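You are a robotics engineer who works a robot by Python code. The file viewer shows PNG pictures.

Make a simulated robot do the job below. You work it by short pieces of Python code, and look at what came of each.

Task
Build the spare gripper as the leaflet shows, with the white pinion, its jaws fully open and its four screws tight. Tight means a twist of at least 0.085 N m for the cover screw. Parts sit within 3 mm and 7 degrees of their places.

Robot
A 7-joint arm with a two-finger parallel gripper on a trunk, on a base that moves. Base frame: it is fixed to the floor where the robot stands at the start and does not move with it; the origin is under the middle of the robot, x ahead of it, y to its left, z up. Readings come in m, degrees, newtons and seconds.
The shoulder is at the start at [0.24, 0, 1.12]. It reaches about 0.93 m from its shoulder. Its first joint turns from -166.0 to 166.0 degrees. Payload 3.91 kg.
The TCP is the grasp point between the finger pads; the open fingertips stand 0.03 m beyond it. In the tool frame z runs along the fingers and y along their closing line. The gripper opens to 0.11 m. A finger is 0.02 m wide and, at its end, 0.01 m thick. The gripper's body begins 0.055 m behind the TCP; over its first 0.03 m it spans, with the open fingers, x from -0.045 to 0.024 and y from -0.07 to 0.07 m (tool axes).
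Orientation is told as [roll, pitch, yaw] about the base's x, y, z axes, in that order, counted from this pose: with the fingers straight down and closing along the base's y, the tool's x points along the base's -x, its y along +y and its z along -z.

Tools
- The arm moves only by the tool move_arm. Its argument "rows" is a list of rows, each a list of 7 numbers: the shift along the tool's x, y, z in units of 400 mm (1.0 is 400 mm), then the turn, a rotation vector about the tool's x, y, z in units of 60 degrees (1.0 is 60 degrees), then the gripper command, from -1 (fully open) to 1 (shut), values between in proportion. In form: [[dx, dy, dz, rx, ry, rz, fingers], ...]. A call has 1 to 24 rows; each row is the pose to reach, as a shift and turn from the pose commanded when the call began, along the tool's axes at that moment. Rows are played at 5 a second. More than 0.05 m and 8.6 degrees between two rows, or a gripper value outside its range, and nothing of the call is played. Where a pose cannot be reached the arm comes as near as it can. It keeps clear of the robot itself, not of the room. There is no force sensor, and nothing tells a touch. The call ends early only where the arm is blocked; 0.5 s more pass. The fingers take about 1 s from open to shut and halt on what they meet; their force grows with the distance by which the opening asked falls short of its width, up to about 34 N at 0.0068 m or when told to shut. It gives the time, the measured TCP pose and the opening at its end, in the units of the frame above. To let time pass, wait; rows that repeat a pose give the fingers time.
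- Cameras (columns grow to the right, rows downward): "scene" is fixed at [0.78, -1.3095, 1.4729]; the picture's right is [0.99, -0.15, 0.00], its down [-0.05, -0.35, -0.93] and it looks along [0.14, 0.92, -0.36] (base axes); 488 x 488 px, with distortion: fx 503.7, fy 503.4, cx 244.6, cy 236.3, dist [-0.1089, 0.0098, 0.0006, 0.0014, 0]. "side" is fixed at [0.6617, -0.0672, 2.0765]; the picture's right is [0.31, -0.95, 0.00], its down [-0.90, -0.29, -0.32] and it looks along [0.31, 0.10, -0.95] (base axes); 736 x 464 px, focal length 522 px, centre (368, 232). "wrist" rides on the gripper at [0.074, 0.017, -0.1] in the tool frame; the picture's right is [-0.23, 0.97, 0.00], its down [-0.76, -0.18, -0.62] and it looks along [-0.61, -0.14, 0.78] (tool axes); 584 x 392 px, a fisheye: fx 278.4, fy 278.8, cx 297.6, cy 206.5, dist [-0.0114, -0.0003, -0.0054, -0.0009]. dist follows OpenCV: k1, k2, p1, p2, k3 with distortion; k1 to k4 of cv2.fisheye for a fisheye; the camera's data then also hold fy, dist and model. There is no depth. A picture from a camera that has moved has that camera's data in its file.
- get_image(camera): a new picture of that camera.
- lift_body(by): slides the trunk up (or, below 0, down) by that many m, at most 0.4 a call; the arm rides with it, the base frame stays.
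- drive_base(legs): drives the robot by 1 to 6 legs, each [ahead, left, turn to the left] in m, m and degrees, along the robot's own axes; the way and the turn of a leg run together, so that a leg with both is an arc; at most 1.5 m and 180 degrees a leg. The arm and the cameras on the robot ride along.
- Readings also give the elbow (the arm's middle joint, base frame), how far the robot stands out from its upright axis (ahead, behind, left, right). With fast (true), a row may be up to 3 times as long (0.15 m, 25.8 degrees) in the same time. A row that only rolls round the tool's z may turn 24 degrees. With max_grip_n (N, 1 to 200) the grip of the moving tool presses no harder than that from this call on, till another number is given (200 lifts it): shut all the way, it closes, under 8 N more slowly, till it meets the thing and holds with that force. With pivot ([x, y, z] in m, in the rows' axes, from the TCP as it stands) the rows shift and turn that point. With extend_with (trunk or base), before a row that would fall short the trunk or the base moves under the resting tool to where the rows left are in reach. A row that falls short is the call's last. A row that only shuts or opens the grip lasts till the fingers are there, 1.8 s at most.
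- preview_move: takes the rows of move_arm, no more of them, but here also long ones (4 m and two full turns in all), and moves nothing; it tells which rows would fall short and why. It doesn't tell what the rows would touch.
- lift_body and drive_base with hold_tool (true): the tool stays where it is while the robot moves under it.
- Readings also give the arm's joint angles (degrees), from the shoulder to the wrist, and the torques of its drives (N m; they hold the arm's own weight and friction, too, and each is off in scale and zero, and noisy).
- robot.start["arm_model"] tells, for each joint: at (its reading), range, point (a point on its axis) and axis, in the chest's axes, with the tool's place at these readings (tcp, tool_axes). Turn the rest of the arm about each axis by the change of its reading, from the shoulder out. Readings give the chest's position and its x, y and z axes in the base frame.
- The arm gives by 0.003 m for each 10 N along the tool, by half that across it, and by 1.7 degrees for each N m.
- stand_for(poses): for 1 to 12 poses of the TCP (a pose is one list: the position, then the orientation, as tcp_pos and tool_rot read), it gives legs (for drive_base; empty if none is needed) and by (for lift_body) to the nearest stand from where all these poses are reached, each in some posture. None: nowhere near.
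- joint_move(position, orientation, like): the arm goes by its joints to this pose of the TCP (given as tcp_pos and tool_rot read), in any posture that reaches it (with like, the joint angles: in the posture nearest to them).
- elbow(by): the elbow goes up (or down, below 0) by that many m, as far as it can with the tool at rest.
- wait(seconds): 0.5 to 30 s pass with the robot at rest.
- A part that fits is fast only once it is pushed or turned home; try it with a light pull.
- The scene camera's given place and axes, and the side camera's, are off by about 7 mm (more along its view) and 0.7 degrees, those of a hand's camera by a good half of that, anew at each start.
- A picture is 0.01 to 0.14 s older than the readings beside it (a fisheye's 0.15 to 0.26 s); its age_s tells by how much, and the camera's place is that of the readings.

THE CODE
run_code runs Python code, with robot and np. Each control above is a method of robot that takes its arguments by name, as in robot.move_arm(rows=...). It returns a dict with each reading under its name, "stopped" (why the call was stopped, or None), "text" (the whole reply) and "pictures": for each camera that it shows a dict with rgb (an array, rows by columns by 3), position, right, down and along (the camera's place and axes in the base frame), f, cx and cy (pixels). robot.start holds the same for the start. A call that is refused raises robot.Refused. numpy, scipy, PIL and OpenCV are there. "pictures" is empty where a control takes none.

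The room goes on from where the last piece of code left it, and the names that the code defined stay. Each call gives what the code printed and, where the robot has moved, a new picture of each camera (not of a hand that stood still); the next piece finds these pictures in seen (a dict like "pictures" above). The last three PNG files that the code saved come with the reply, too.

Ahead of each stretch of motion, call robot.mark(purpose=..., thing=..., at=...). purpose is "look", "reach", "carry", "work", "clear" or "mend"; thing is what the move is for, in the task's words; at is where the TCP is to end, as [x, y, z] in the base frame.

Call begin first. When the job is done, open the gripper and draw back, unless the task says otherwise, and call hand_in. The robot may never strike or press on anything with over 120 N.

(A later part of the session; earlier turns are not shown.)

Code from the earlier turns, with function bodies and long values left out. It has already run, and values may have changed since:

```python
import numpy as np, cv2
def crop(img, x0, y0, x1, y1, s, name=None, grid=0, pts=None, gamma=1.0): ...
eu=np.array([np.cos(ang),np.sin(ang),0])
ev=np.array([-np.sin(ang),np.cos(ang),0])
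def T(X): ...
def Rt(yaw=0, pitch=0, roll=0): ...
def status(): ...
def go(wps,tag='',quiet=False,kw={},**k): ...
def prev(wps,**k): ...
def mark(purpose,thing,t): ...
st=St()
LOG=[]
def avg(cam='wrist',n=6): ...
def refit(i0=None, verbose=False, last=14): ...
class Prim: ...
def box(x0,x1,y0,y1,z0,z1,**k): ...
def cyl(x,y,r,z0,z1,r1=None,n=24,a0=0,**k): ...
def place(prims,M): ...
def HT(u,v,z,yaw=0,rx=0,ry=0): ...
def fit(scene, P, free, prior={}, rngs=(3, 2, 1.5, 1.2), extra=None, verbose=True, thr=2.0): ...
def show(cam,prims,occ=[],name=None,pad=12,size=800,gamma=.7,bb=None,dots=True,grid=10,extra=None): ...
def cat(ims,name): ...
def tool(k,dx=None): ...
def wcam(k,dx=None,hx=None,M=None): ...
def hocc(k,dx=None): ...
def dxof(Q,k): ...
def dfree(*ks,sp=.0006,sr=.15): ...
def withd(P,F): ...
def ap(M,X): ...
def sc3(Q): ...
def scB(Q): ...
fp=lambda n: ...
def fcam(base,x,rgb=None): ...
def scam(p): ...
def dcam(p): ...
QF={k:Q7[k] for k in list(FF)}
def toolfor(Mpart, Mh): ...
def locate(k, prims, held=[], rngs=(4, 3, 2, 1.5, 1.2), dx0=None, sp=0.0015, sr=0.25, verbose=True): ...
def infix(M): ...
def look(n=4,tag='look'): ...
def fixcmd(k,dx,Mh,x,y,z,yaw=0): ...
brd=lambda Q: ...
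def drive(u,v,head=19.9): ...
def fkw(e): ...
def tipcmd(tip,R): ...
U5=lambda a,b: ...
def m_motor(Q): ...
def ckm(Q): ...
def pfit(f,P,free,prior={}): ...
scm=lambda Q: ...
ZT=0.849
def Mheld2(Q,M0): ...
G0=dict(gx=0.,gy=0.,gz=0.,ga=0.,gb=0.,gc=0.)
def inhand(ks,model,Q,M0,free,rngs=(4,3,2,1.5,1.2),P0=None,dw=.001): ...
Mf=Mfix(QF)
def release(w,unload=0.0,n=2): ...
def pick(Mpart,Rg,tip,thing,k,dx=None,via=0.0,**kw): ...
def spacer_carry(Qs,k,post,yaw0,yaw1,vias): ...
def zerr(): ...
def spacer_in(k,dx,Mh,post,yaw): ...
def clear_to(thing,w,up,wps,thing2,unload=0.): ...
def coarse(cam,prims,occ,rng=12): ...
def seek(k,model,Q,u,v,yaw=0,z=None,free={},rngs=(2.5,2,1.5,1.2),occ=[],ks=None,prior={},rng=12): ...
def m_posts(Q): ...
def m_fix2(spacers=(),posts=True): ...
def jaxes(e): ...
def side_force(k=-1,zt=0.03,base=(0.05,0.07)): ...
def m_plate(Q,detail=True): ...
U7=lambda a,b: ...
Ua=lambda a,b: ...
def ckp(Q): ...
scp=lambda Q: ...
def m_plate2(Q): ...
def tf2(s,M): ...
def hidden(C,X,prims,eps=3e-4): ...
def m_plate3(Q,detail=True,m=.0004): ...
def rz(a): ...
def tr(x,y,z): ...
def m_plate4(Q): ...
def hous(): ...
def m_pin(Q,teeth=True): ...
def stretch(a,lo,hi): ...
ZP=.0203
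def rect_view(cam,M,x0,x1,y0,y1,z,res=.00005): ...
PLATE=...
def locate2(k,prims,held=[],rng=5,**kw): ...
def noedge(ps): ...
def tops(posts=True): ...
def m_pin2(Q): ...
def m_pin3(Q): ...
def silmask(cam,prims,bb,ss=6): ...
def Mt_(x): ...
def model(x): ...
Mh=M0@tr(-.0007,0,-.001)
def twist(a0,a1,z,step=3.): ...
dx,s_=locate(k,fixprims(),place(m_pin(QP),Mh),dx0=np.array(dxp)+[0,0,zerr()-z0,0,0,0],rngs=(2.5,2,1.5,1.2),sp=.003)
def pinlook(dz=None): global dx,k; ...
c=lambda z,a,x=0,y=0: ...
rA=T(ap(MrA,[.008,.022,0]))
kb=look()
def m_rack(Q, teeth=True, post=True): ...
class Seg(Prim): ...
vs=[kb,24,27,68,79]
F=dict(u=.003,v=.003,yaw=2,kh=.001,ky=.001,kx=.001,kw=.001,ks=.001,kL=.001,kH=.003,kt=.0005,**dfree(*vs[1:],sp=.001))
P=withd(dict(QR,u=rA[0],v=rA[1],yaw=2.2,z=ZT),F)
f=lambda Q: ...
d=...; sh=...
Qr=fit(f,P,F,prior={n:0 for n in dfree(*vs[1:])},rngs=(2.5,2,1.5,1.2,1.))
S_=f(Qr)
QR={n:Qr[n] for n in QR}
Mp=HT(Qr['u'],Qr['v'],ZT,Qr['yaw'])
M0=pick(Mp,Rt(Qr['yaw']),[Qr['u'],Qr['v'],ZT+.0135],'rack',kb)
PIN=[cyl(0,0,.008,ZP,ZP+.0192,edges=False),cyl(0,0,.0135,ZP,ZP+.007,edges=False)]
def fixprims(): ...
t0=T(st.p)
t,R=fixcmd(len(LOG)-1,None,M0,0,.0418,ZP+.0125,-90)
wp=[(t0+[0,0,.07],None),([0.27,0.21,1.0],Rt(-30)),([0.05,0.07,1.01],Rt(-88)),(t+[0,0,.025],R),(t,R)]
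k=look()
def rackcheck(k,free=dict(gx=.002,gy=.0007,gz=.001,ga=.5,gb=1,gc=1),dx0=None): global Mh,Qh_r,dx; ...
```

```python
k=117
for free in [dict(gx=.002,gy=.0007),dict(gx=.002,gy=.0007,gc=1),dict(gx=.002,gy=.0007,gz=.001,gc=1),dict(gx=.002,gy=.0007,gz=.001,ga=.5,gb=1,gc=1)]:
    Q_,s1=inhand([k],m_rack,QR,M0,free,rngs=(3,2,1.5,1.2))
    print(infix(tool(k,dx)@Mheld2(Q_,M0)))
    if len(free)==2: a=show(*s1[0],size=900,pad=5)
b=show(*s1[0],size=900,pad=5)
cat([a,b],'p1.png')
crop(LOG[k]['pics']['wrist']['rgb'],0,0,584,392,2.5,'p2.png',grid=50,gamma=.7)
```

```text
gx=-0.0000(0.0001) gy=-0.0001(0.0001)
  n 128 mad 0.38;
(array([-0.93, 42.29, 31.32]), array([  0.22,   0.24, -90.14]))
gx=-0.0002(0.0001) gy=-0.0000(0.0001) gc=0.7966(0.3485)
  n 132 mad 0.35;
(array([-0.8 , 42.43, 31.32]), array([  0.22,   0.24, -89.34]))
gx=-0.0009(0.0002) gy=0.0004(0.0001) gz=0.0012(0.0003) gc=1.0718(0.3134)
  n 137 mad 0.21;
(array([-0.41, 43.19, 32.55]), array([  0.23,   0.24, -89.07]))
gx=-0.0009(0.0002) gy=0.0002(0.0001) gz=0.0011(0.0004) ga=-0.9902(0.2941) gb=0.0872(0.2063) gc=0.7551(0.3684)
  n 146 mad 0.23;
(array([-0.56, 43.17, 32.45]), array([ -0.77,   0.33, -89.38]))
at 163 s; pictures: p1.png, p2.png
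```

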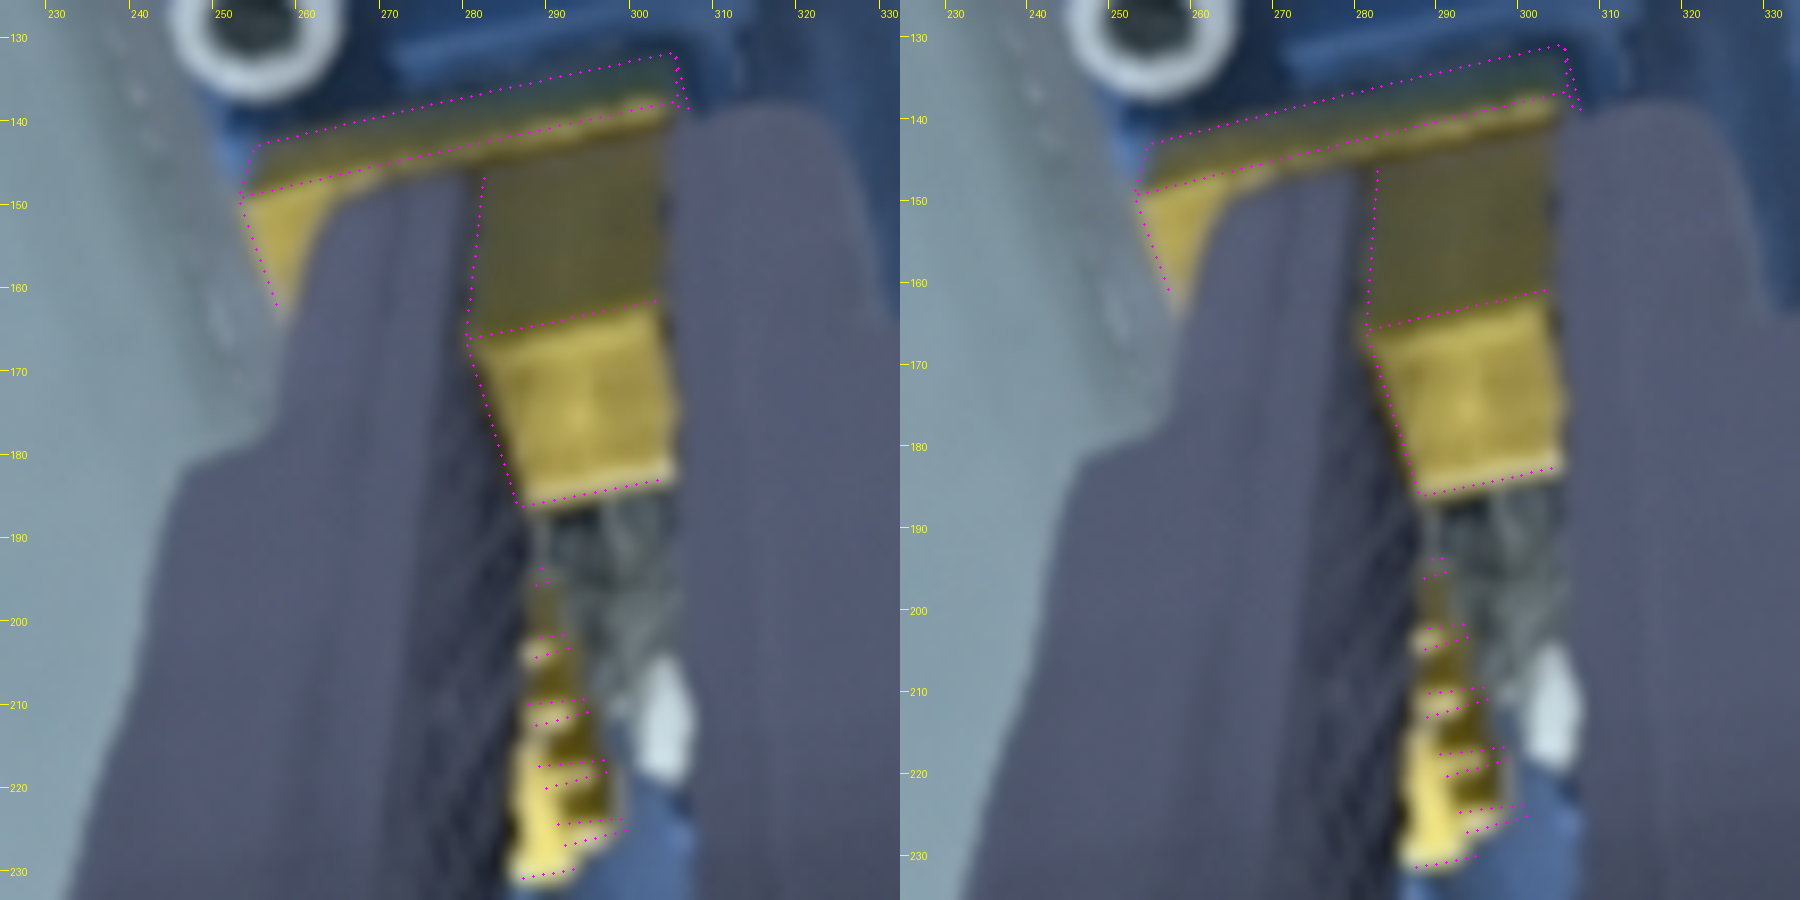

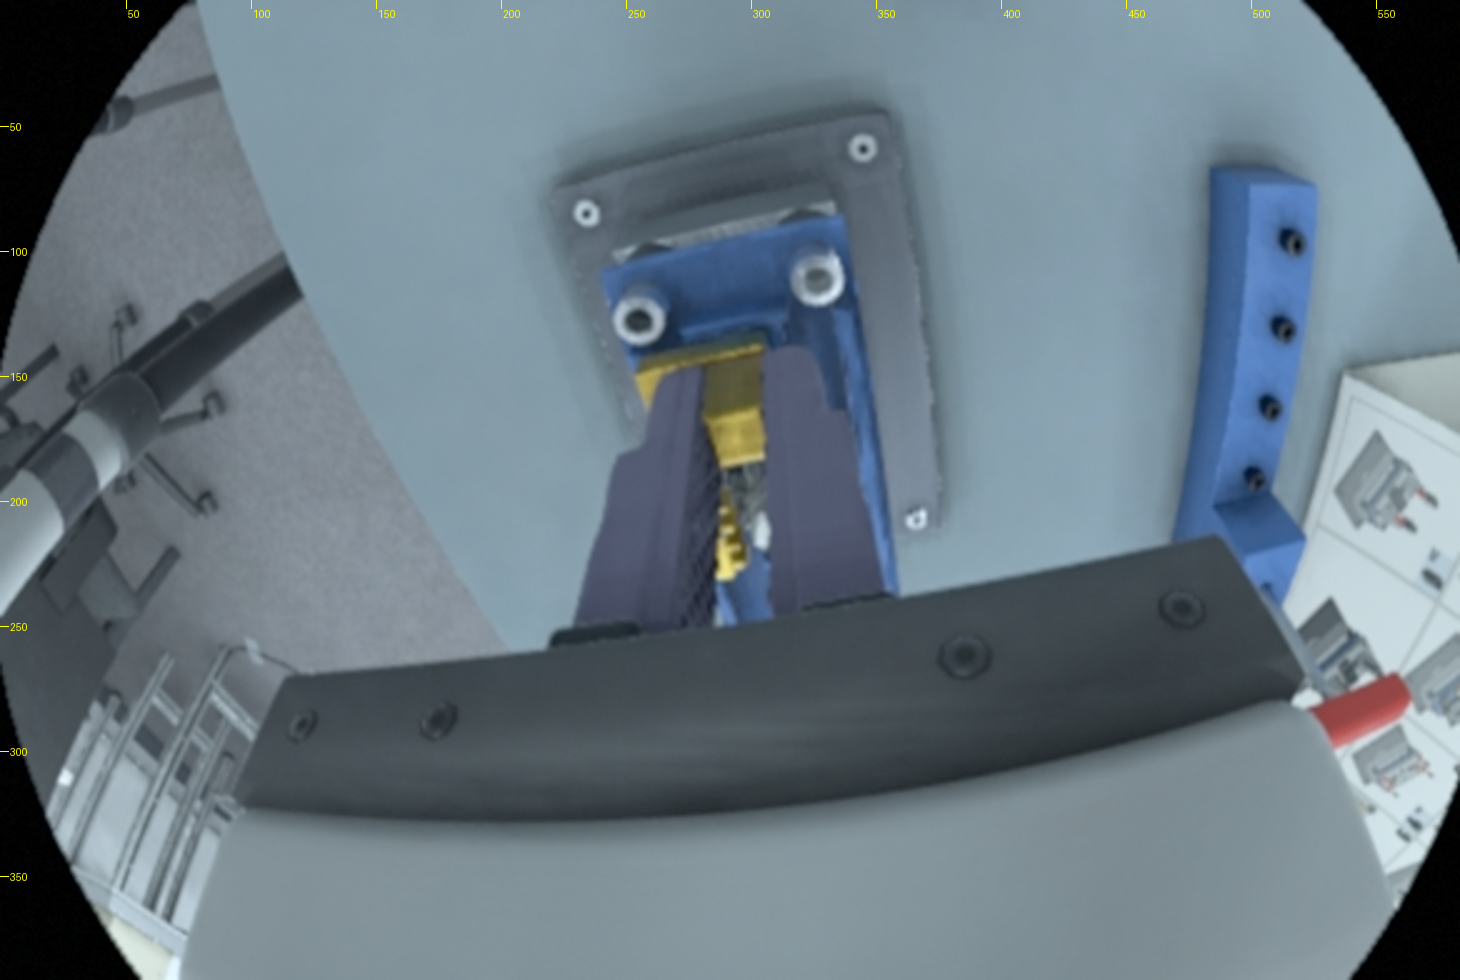

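```python
FR=dict(gx=.002,gy=.0004,gz=.0007)
Qh_r,s1=inhand([k],m_rack,QR,M0,FR,rngs=(3,2,1.5,1.2)); Mh=Mheld2(Qh_r,M0); print(infix(tool(k,dx)@Mh))
z0=zerr(); print(z0)
t,R=fixcmd(k,dx,Mh,0.0001,0.0416,0.0300,-90); print(t,T(st.p))
mark('carry','rack',fixcmd(k,dx,Mh,0,0.0416,ZP,-90)[0])
go([(t,R)],'rack',acc=0.004)
k=look(); print(zerr()); rackcheck(k,FR)
```

```text
gx=-0.0006(0.0002) gy=0.0001(0.0001) gz=0.0011(0.0003)
  n 130 mad 0.26;
(array([-0.66, 42.9 , 32.42]), array([  0.22,   0.24, -90.14]))
-0.0005254772392538909
[-0.0036  0.034   0.9763] [-0.0045  0.0351  0.9787]
#118 t 163.8 T [-0.0041  0.0352  0.9746] rpy [ -0.2  -0.3 -90.1] w 0.0111 | meas-cmd mm [-0.4  1.2 -1.7] deg [-0.03 -0.03 -0.15] stopped None
   q [-35.4, 86.4, 85.7, 134.4, -90.6, -95.3, -8.3] tq [0.26, 17.7, -6.94, 0.73, 0.13, 0.14, -0.03] elbow [0.0144 0.3967 1.1431] chest z 1.1657
-0.0008707677434215411
gx=-0.0007(0.0002) gy=0.0002(0.0001) gz=0.0012(0.0003)
  n 132 mad 0.22;
coarse [0.5 1.5]
dx119=-0.0008(0.0001) dy119=0.0007(0.0001) dz119=-0.0017(0.0002) ra119=0.1481(0.0621) rb119=-0.2443(0.0755) rc119=-0.2355(0.0655)
  n 174 mad 0.20;
(array([ 0.18, 42.2 , 29.98]), array([  0.01,  -0.12, -90.1 ])) [-0.1 -0. ]
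at 164 s; pictures: scene, wrist, side, p1.png
```

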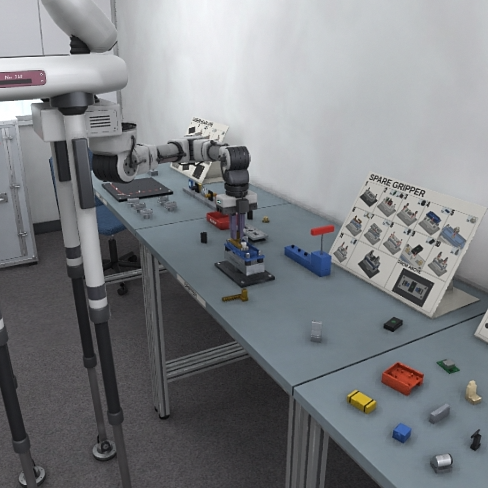

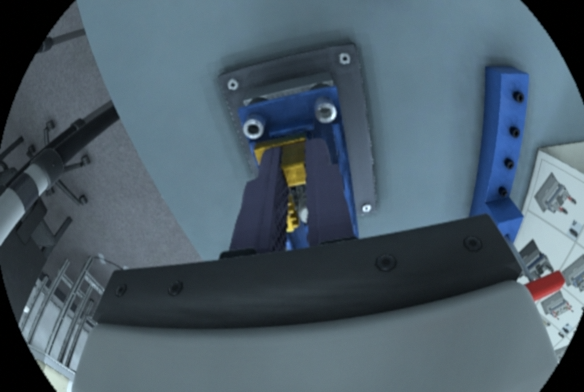

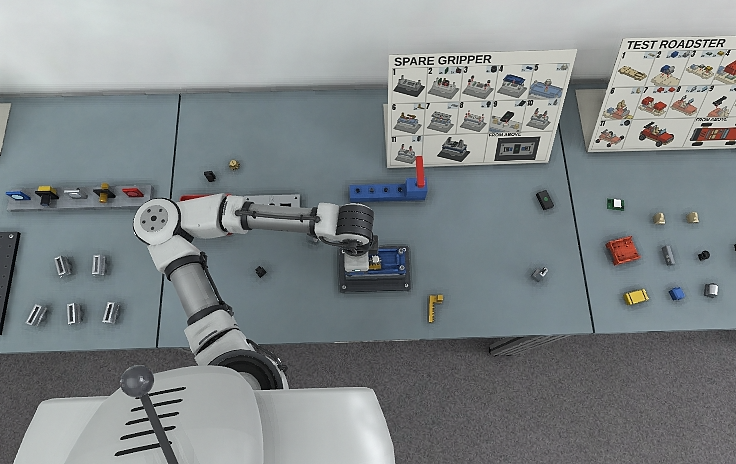

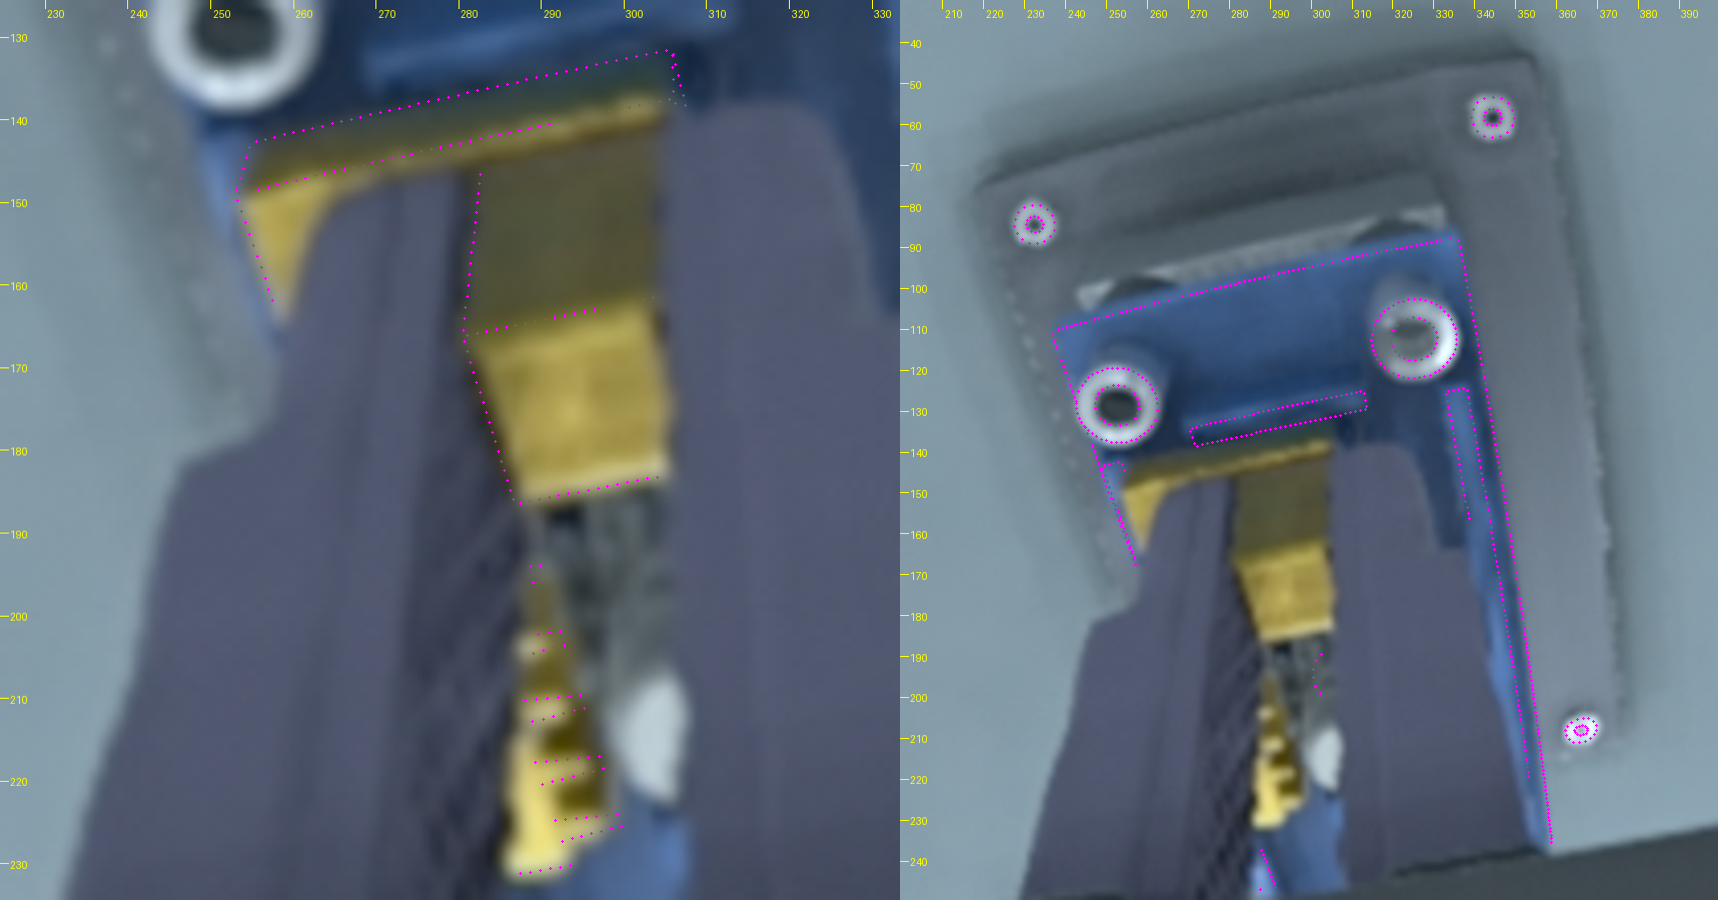

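```python
t,R=fixcmd(k,dx,Mh,0.0001,0.0417,0.0255,-90); print(t,T(st.p))
go([(t,R)],'rack',acc=0.003)
k=look(); LOG[-1]['contact']=True; LOG[-2]['contact']=True; print(zerr()); rackcheck(k,FR,dx0=dx)
```

```text
[-0.0037  0.0334  0.9718] [-0.0036  0.034   0.9763]
#120 t 165.0 T [-0.0044  0.033   0.9717] rpy [ -0.2  -0.3 -90.1] w 0.0111 | meas-cmd mm [-0.7 -0.5 -0.1] deg [-0.15 -0.04 -0.25] stopped None
   q [-35.2, 86.0, 86.3, 134.2, -89.9, -95.0, -8.3] tq [0.3, 16.58, -7.13, 0.76, 0.12, 0.16, 0.02] elbow [0.0153 0.3973 1.1437] chest z 1.1657
0.00016695005157674192
gx=-0.0009(0.0002) gy=0.0003(0.0001) gz=0.0015(0.0003)
  n 119 mad 0.24;
dx121=0.0001(0.0001) dy121=-0.0002(0.0001) dz121=-0.0015(0.0002) ra121=0.0339(0.0588) rb121=-0.2538(0.0775) rc121=-0.3072(0.0642)
  n 166 mad 0.19;
(array([ 1.13, 40.95, 26.01]), array([  0.01,  -0.11, -90.07])) [ 0.2 -0.1]
at 166 s; pictures: scene, wrist, side, p1.png
```

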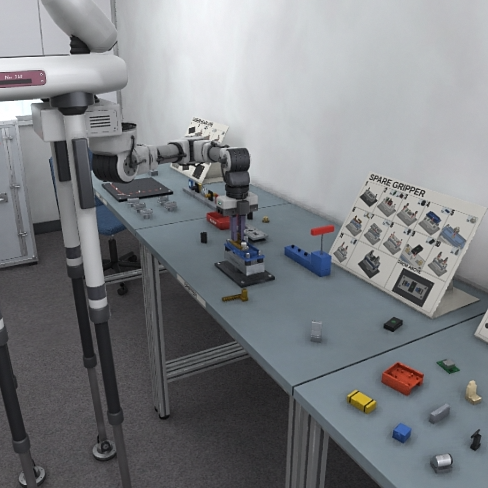

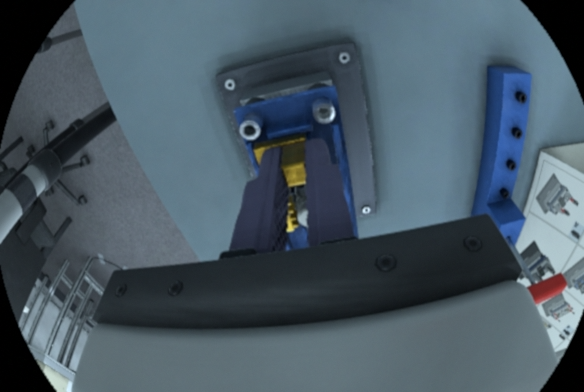

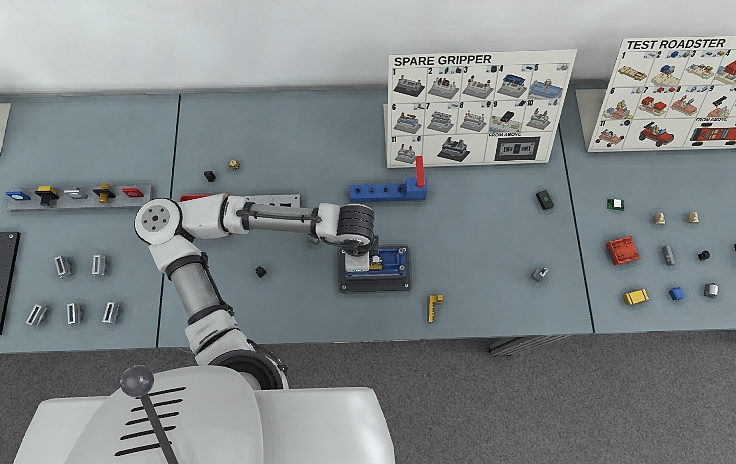

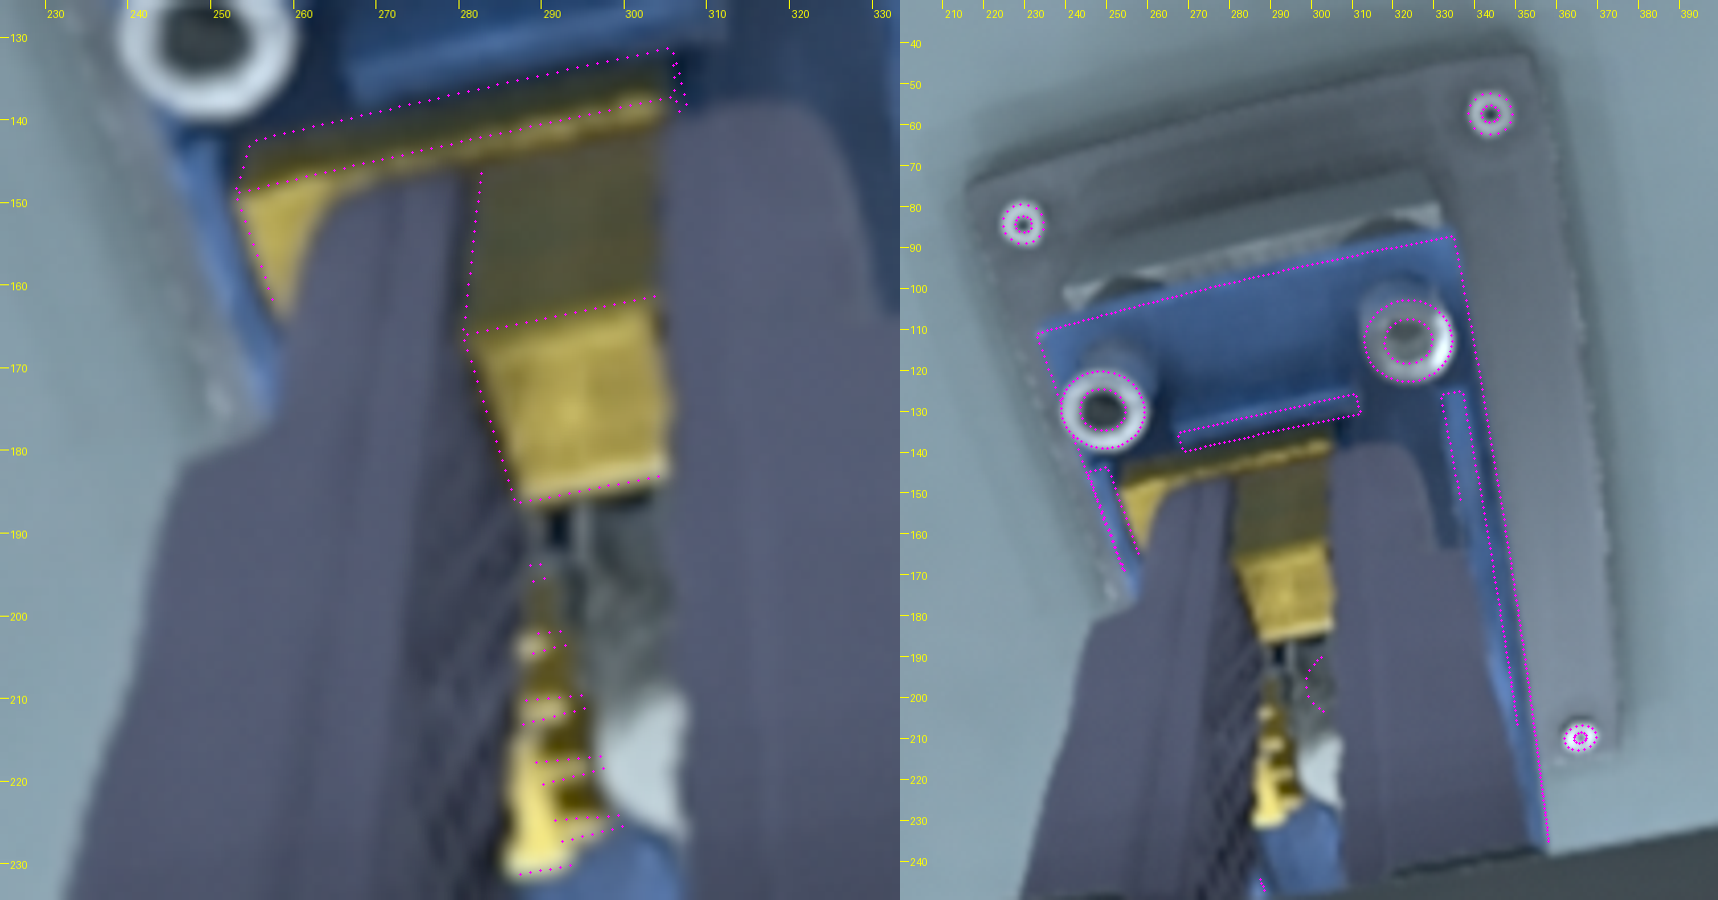

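```python
t,R=fixcmd(k,dx,Mh,0.0003,0.0417,ZP-0.0003,-90); print(t,T(st.p))
t0=T(st.p)
go([(np.r_[t[:2],t0[2]-0.0015],R),(t,R)],'rack',acc=0.002,blend=.001)
k=look(); LOG[-1]['contact']=True; LOG[-2]['contact']=True; print(zerr()); rackcheck(k,FR,dx0=dx)
```

```text
[-0.0045  0.0341  0.9658] [-0.0037  0.0334  0.9718]
#122 t 166.3 T [-0.0051  0.0333  0.9662] rpy [ -0.2  -0.4 -90.1] w 0.0111 | meas-cmd mm [-0.6 -0.8  0.4] deg [-0.37 -0.05 -0.32] stopped None
   q [-35.3, 85.6, 87.1, 134.3, -89.0, -94.7, -8.3] tq [0.82, 17.6, -6.7, 0.45, 0.05, -0.02, 0.02] elbow [0.0146 0.396  1.1387] chest z 1.1658
0.0005376815563898907
gx=-0.0004(0.0002) gy=0.0001(0.0001) gz=0.0009(0.0003)
  n 127 mad 0.30;
dx123=0.0004(0.0001) dy123=-0.0007(0.0001) dz123=-0.0009(0.0002) ra123=-0.0392(0.0589) rb123=-0.2609(0.0735) rc123=-0.4104(0.0640)
  n 169 mad 0.20;
(array([ 0.44, 40.65, 20.01]), array([  0.01,  -0.07, -90.1 ])) [0.4 0.1]
at 167 s; pictures: scene, wrist, side, p1.png
```

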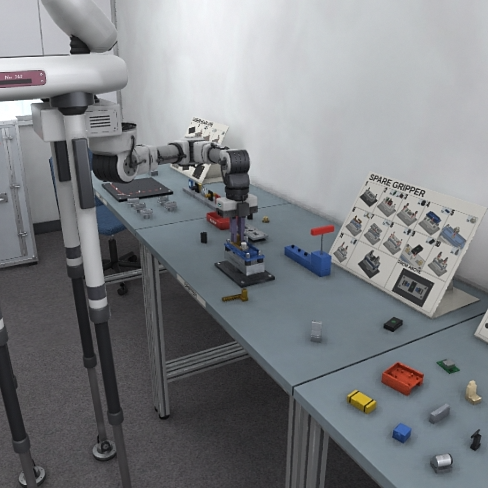

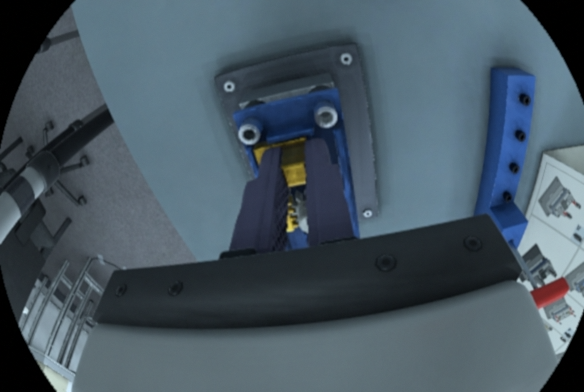

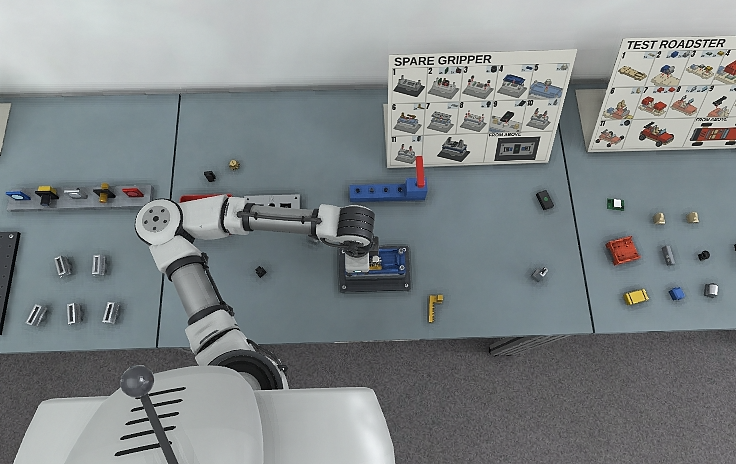

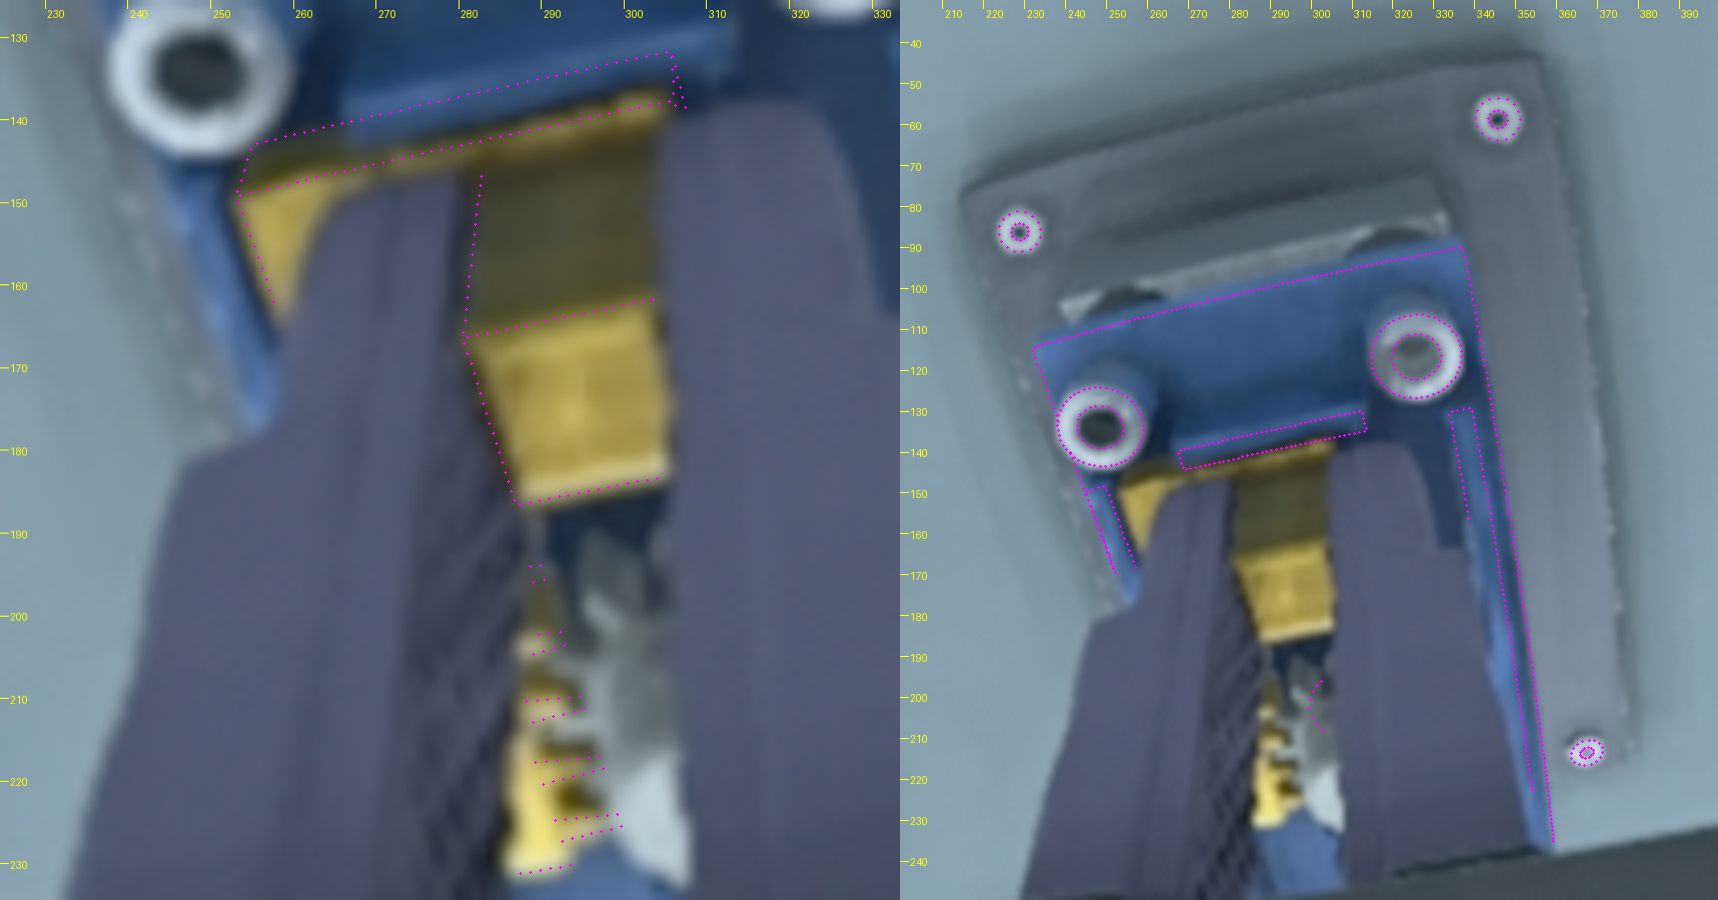

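```python
cs=dcam(avg('side')); cc=scam(avg('scene'))
def fixedfit(model,Q,u,v,yaw,z=None,free={'u':.01,'v':.01,'yaw':10},rngs=(3,2,1.5,1.2),cams=None):
    P={**Q,'u':u,'v':v,'yaw':yaw,'z':ZT if z is None else z}
    f=lambda Q:[(c_,place(model(Q),HT(Q['u'],Q['v'],Q['z'],Q['yaw'])),[]) for c_ in (cams or (cs,cc))]
    Qo=fit(f,P,free,rngs=rngs); return Qo,f(Qo)
Qb,s_=fixedfit(lambda Q:m_rack(Q,teeth=False),QR,-0.076,-0.157,180)
cat([show(*x,size=600) for x in s_],'p1.png')
```

```text
u=-0.0795(0.0005) v=-0.1577(0.0004) yaw=173.0935(0.9011)
  n 44 mad 0.19;  n 20 mad 0.10;
at 167 s; pictures: p1.png
```

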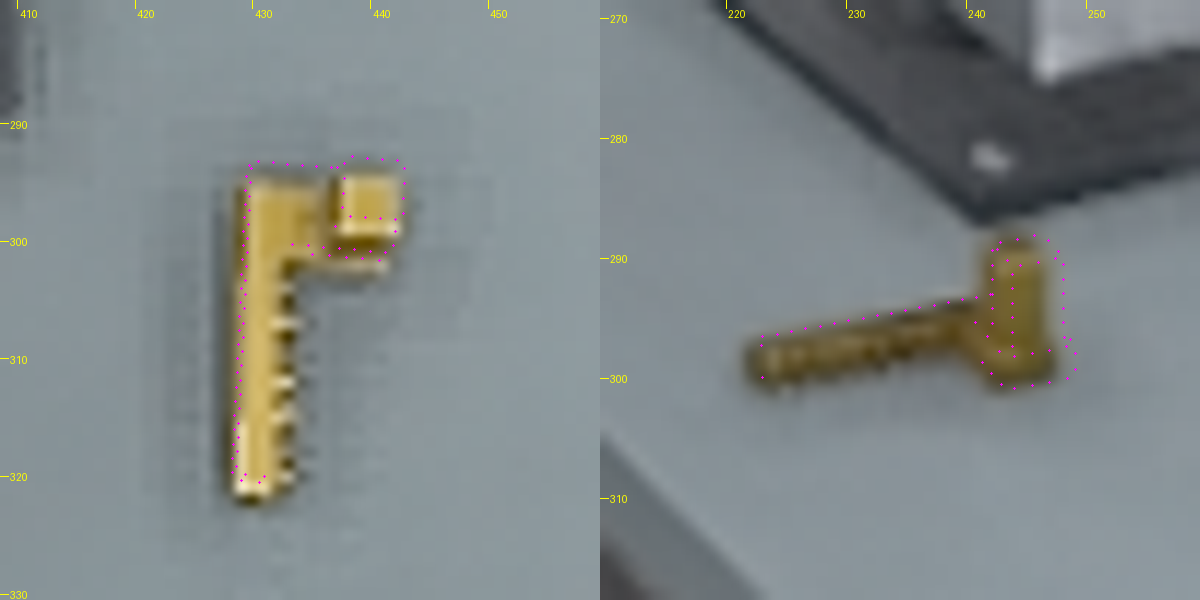

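```python
t,R=fixcmd(k,dx,Mh,0.0003,0.0424,ZP-0.0008,-90); print(t,T(st.p))
mark('work','rack',t)
go([(t,R)],'rack',acc=0.002); LOG[-1]['contact']=True
k=look(); LOG[-1]['contact']=True; print(zerr()); rackcheck(k,FR,dx0=dx)
prev([(t+[0,0,.04],None),([-0.082,-0.157,0.99],Rt(-4),0.03),([-0.082,-0.157,ZT+0.029+0.02+0.03],Rt(-4),0.03)])
```

```text
[-0.0046  0.0358  0.9653] [-0.0045  0.0341  0.9658]
#124 t 167.3 T [-0.0047  0.0343  0.9658] rpy [ -0.1  -0.4 -89.5] w 0.0111 | meas-cmd mm [-0.1 -1.5  0.5] deg [-0.44 -0.16  0.17] stopped None
   q [-35.6, 85.6, 87.1, 134.5, -88.9, -94.7, -8.7] tq [-0.46, 16.44, -5.65, 0.63, 0.09, -0.2, -0.02] elbow [0.0144 0.3993 1.139 ] chest z 1.1658
0.0009394505096432804
gx=-0.0008(0.0001) gy=0.0003(0.0001) gz=0.0014(0.0002)
  n 134 mad 0.19;
dx125=0.0002(0.0001) dy125=-0.0010(0.0001) dz125=-0.0002(0.0002) ra125=-0.1266(0.0597) rb125=-0.2868(0.0746) rc125=0.0318(0.0630)
  n 167 mad 0.21;
(array([ 0.26, 42.43, 20.66]), array([  0.03,  -0.09, -89.56])) [ 0.3 -1.4]
17 rows; every row is in reach
at 168 s; pictures: scene, wrist, side, p1.png
```

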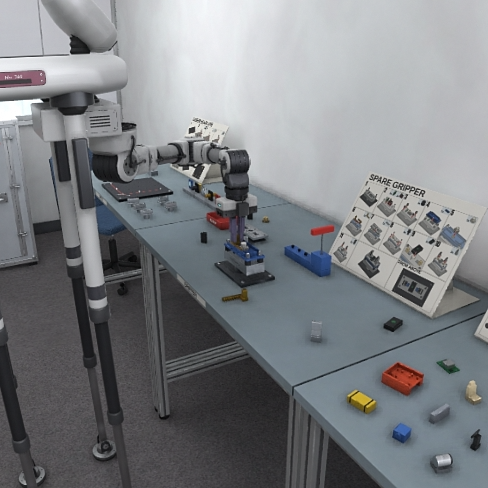

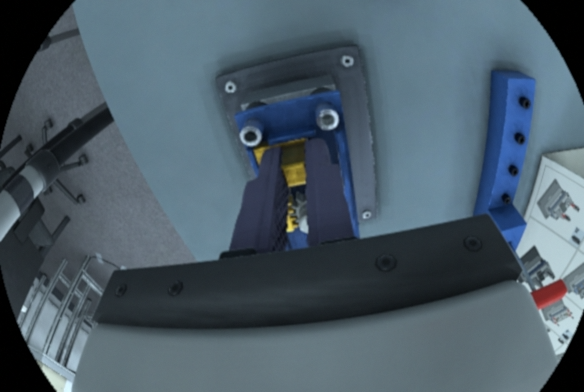

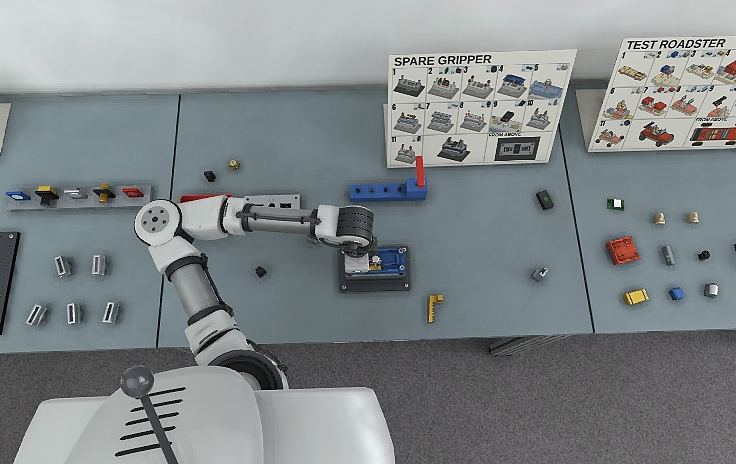

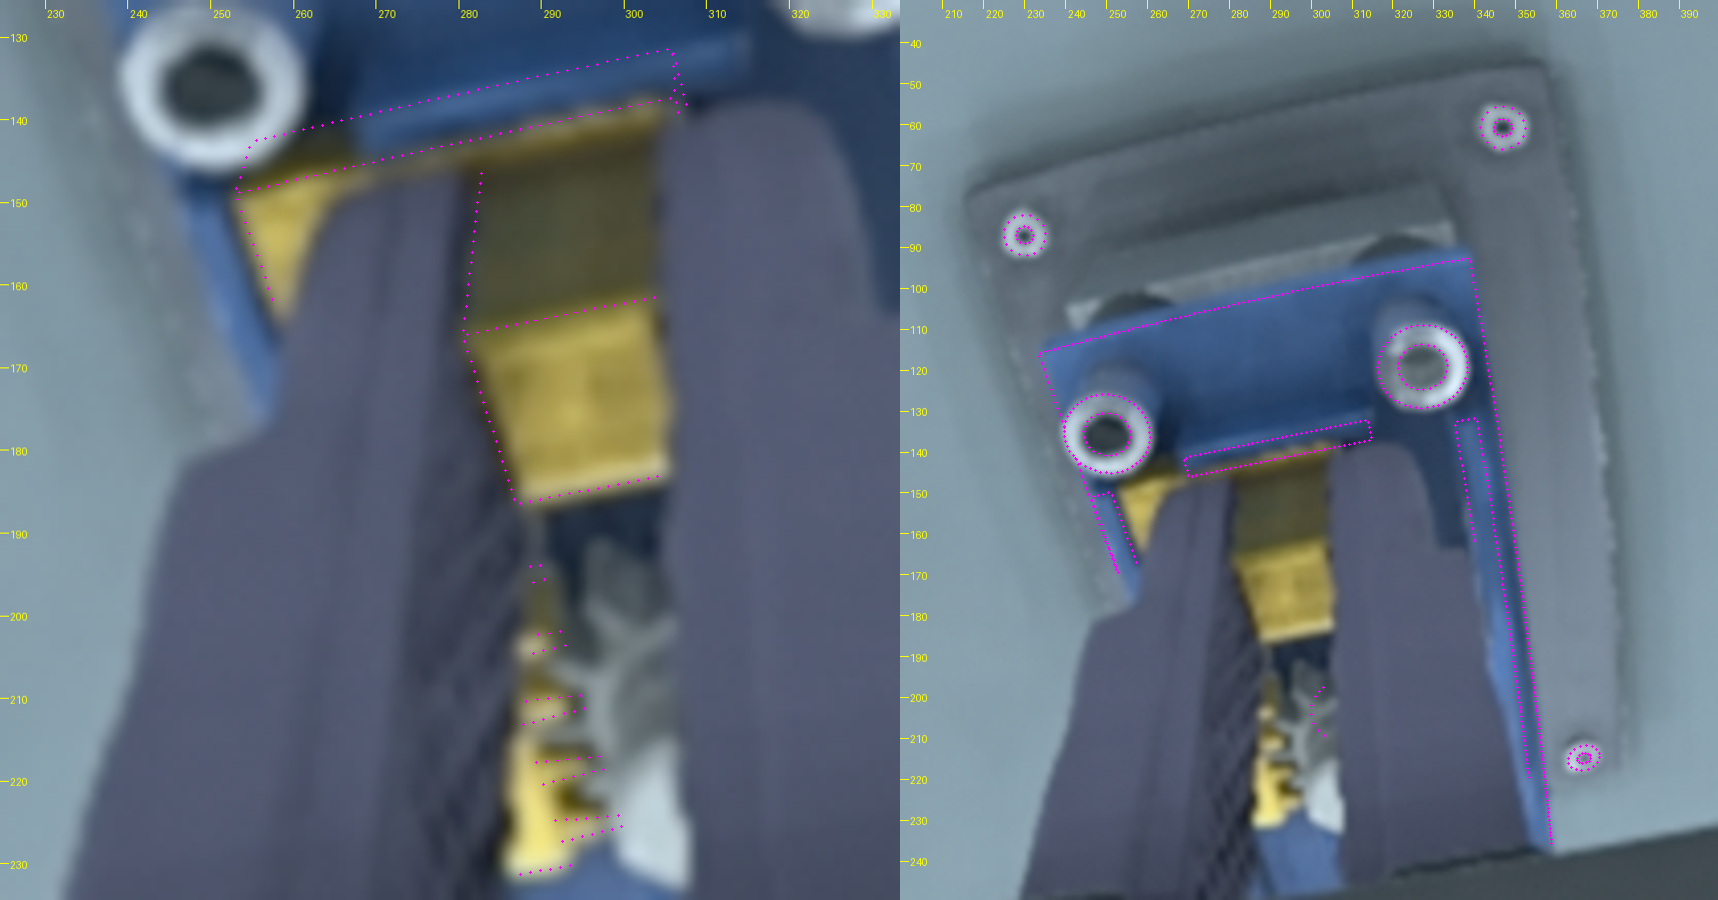

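```python
RACKA=place(m_rack(QR),tr(0.0003,0.042,ZP)@rz(-90))
clear_to('rack',0.028,0.04,[([-0.082,-0.157,0.995],Rt(-4),0.028),([-0.082,-0.157,ZT+0.029+0.018+0.03],Rt(-4),0.028)],'second rack')
k=look(); refit()
Qb,s_=seek(k,m_rack,QR,-0.082,-0.157,176,free={'yaw':5,'z':.001})
show(*s_[0],name='p1.png',size=900)
```

```text
#127 t 172.8 T [-0.0808 -0.1578  0.926 ] rpy [ 0.2  0.  -4.1] w 0.0279 | meas-cmd mm [ 1.2 -0.8 -0. ] deg [ 0.2  -0.01 -0.1 ] stopped None
   q [1.1, 85.0, 92.3, 117.8, -84.6, -90.5, -114.4] tq [0.1, 19.52, -7.63, 1.72, 0.1, 0.2, -0.01] elbow [0.0612 0.1731 1.1311] chest z 1.1658
coarse [ 1.5 -2.5]
u=-0.0834(0.0001) v=-0.1557(0.0001) yaw=175.7147(0.1204) z=0.8491(0.0003)
  n 240 mad 0.20;
at 173 s; pictures: scene, wrist, side, p1.png
```

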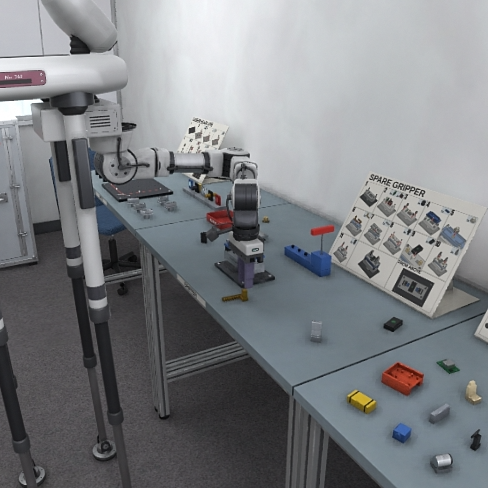

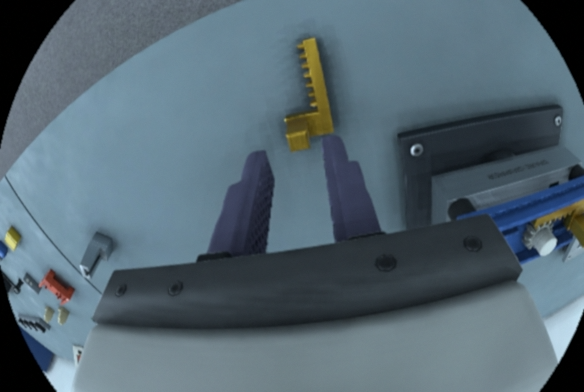

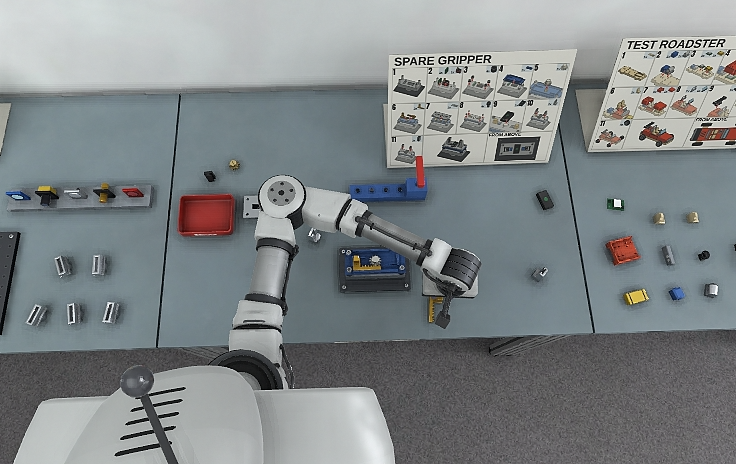

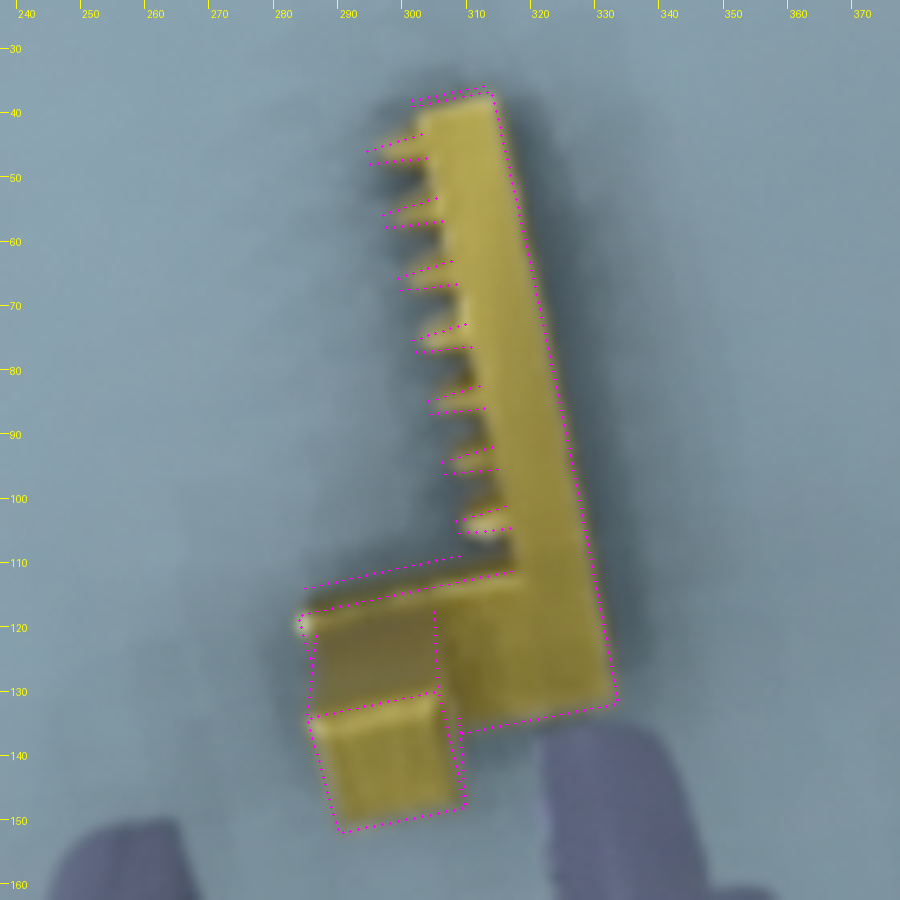

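```python
Mp=HT(Qb['u'],Qb['v'],ZT,Qb['yaw'])
M0=pick(Mp,Rt(Qb['yaw']-180),[Qb['u'],Qb['v'],ZT+0.0135],'second rack',k)
print(np.round(M0,4))
Mt=toolfor(Mf@tr(0,-0.042,0.033)@rz(90),M0); t=T(Mt[:3,3]); R=Mt[:3,:3]; print(t)
if st.r['grip_width']>0.009:
    t0=T(st.p); mark('carry','second rack',t-[0,0,0.0127])
    go([(np.r_[t0[:2],0.985],None),(np.r_[t[:2]+[-.01,-.02],1.003],R),(np.r_[t[:2],1.0],R),(t,R)],'carry',blend=.025)
    k=look(); refit()
    def fixprims(): return place(tops()+noedge([box(-.029,.029,-.069,.069,-.028,0)]+PLATE+RACKA)+PIN,Mf)
    print(zerr()); rackcheck(k,FR)
```

```text
#130 t 175.8 T [-0.083  -0.1551  0.8951] rpy [ 0.2  0.  -4.1] w 0.011 | meas-cmd mm [0.5 0.6 2.6] deg [ 0.2  -0.01  0.19] stopped None
   q [1.2, 85.5, 98.2, 117.3, -82.3, -85.1, -114.5] tq [1.15, 16.77, -6.01, 0.76, 0.03, 0.09, -0.05] elbow [0.0607 0.1749 1.1374] chest z 1.1692
[[ 1.     -0.      0.      0.    ]
 [-0.     -1.      0.     -0.    ]
 [ 0.      0.     -1.      0.0435]
 [ 0.      0.      0.      1.    ]]
[-0.0046 -0.0489  0.9788]
#131 t 179.9 T [-0.0039 -0.0487  0.9774] rpy [  0.   -0.1 -90.1] w 0.011 | meas-cmd mm [ 0.7  0.2 -1.4] deg [-0.1   0.   -0.02] stopped None
   q [-20.4, 89.7, 86.4, 125.1, -91.8, -93.0, -14.1] tq [0.21, 18.44, -7.95, 1.33, 0.14, 0.07, -0.04] elbow [0.0493 0.308  1.1623] chest z 1.1615
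-0.0028036656079077904
gx=-0.0006(0.0001) gy=0.0001(0.0000) gz=-0.0016(0.0002)
  n 214 mad 0.29;
coarse [1.  1.5]
dx132=-0.0007(0.0002) dy132=0.0014(0.0005) dz132=-0.0009(0.0007) ra132=0.0475(0.1696) rb132=-0.0986(0.1282) rc132=0.0426(0.2157)
  n 42 mad 0.10;
(array([ -0.33, -41.21,  29.89]), array([-0.11, -0.03, 90.07])) [ 0.  -0.4]
at 180 s; pictures: scene, wrist, side, p1.png
```

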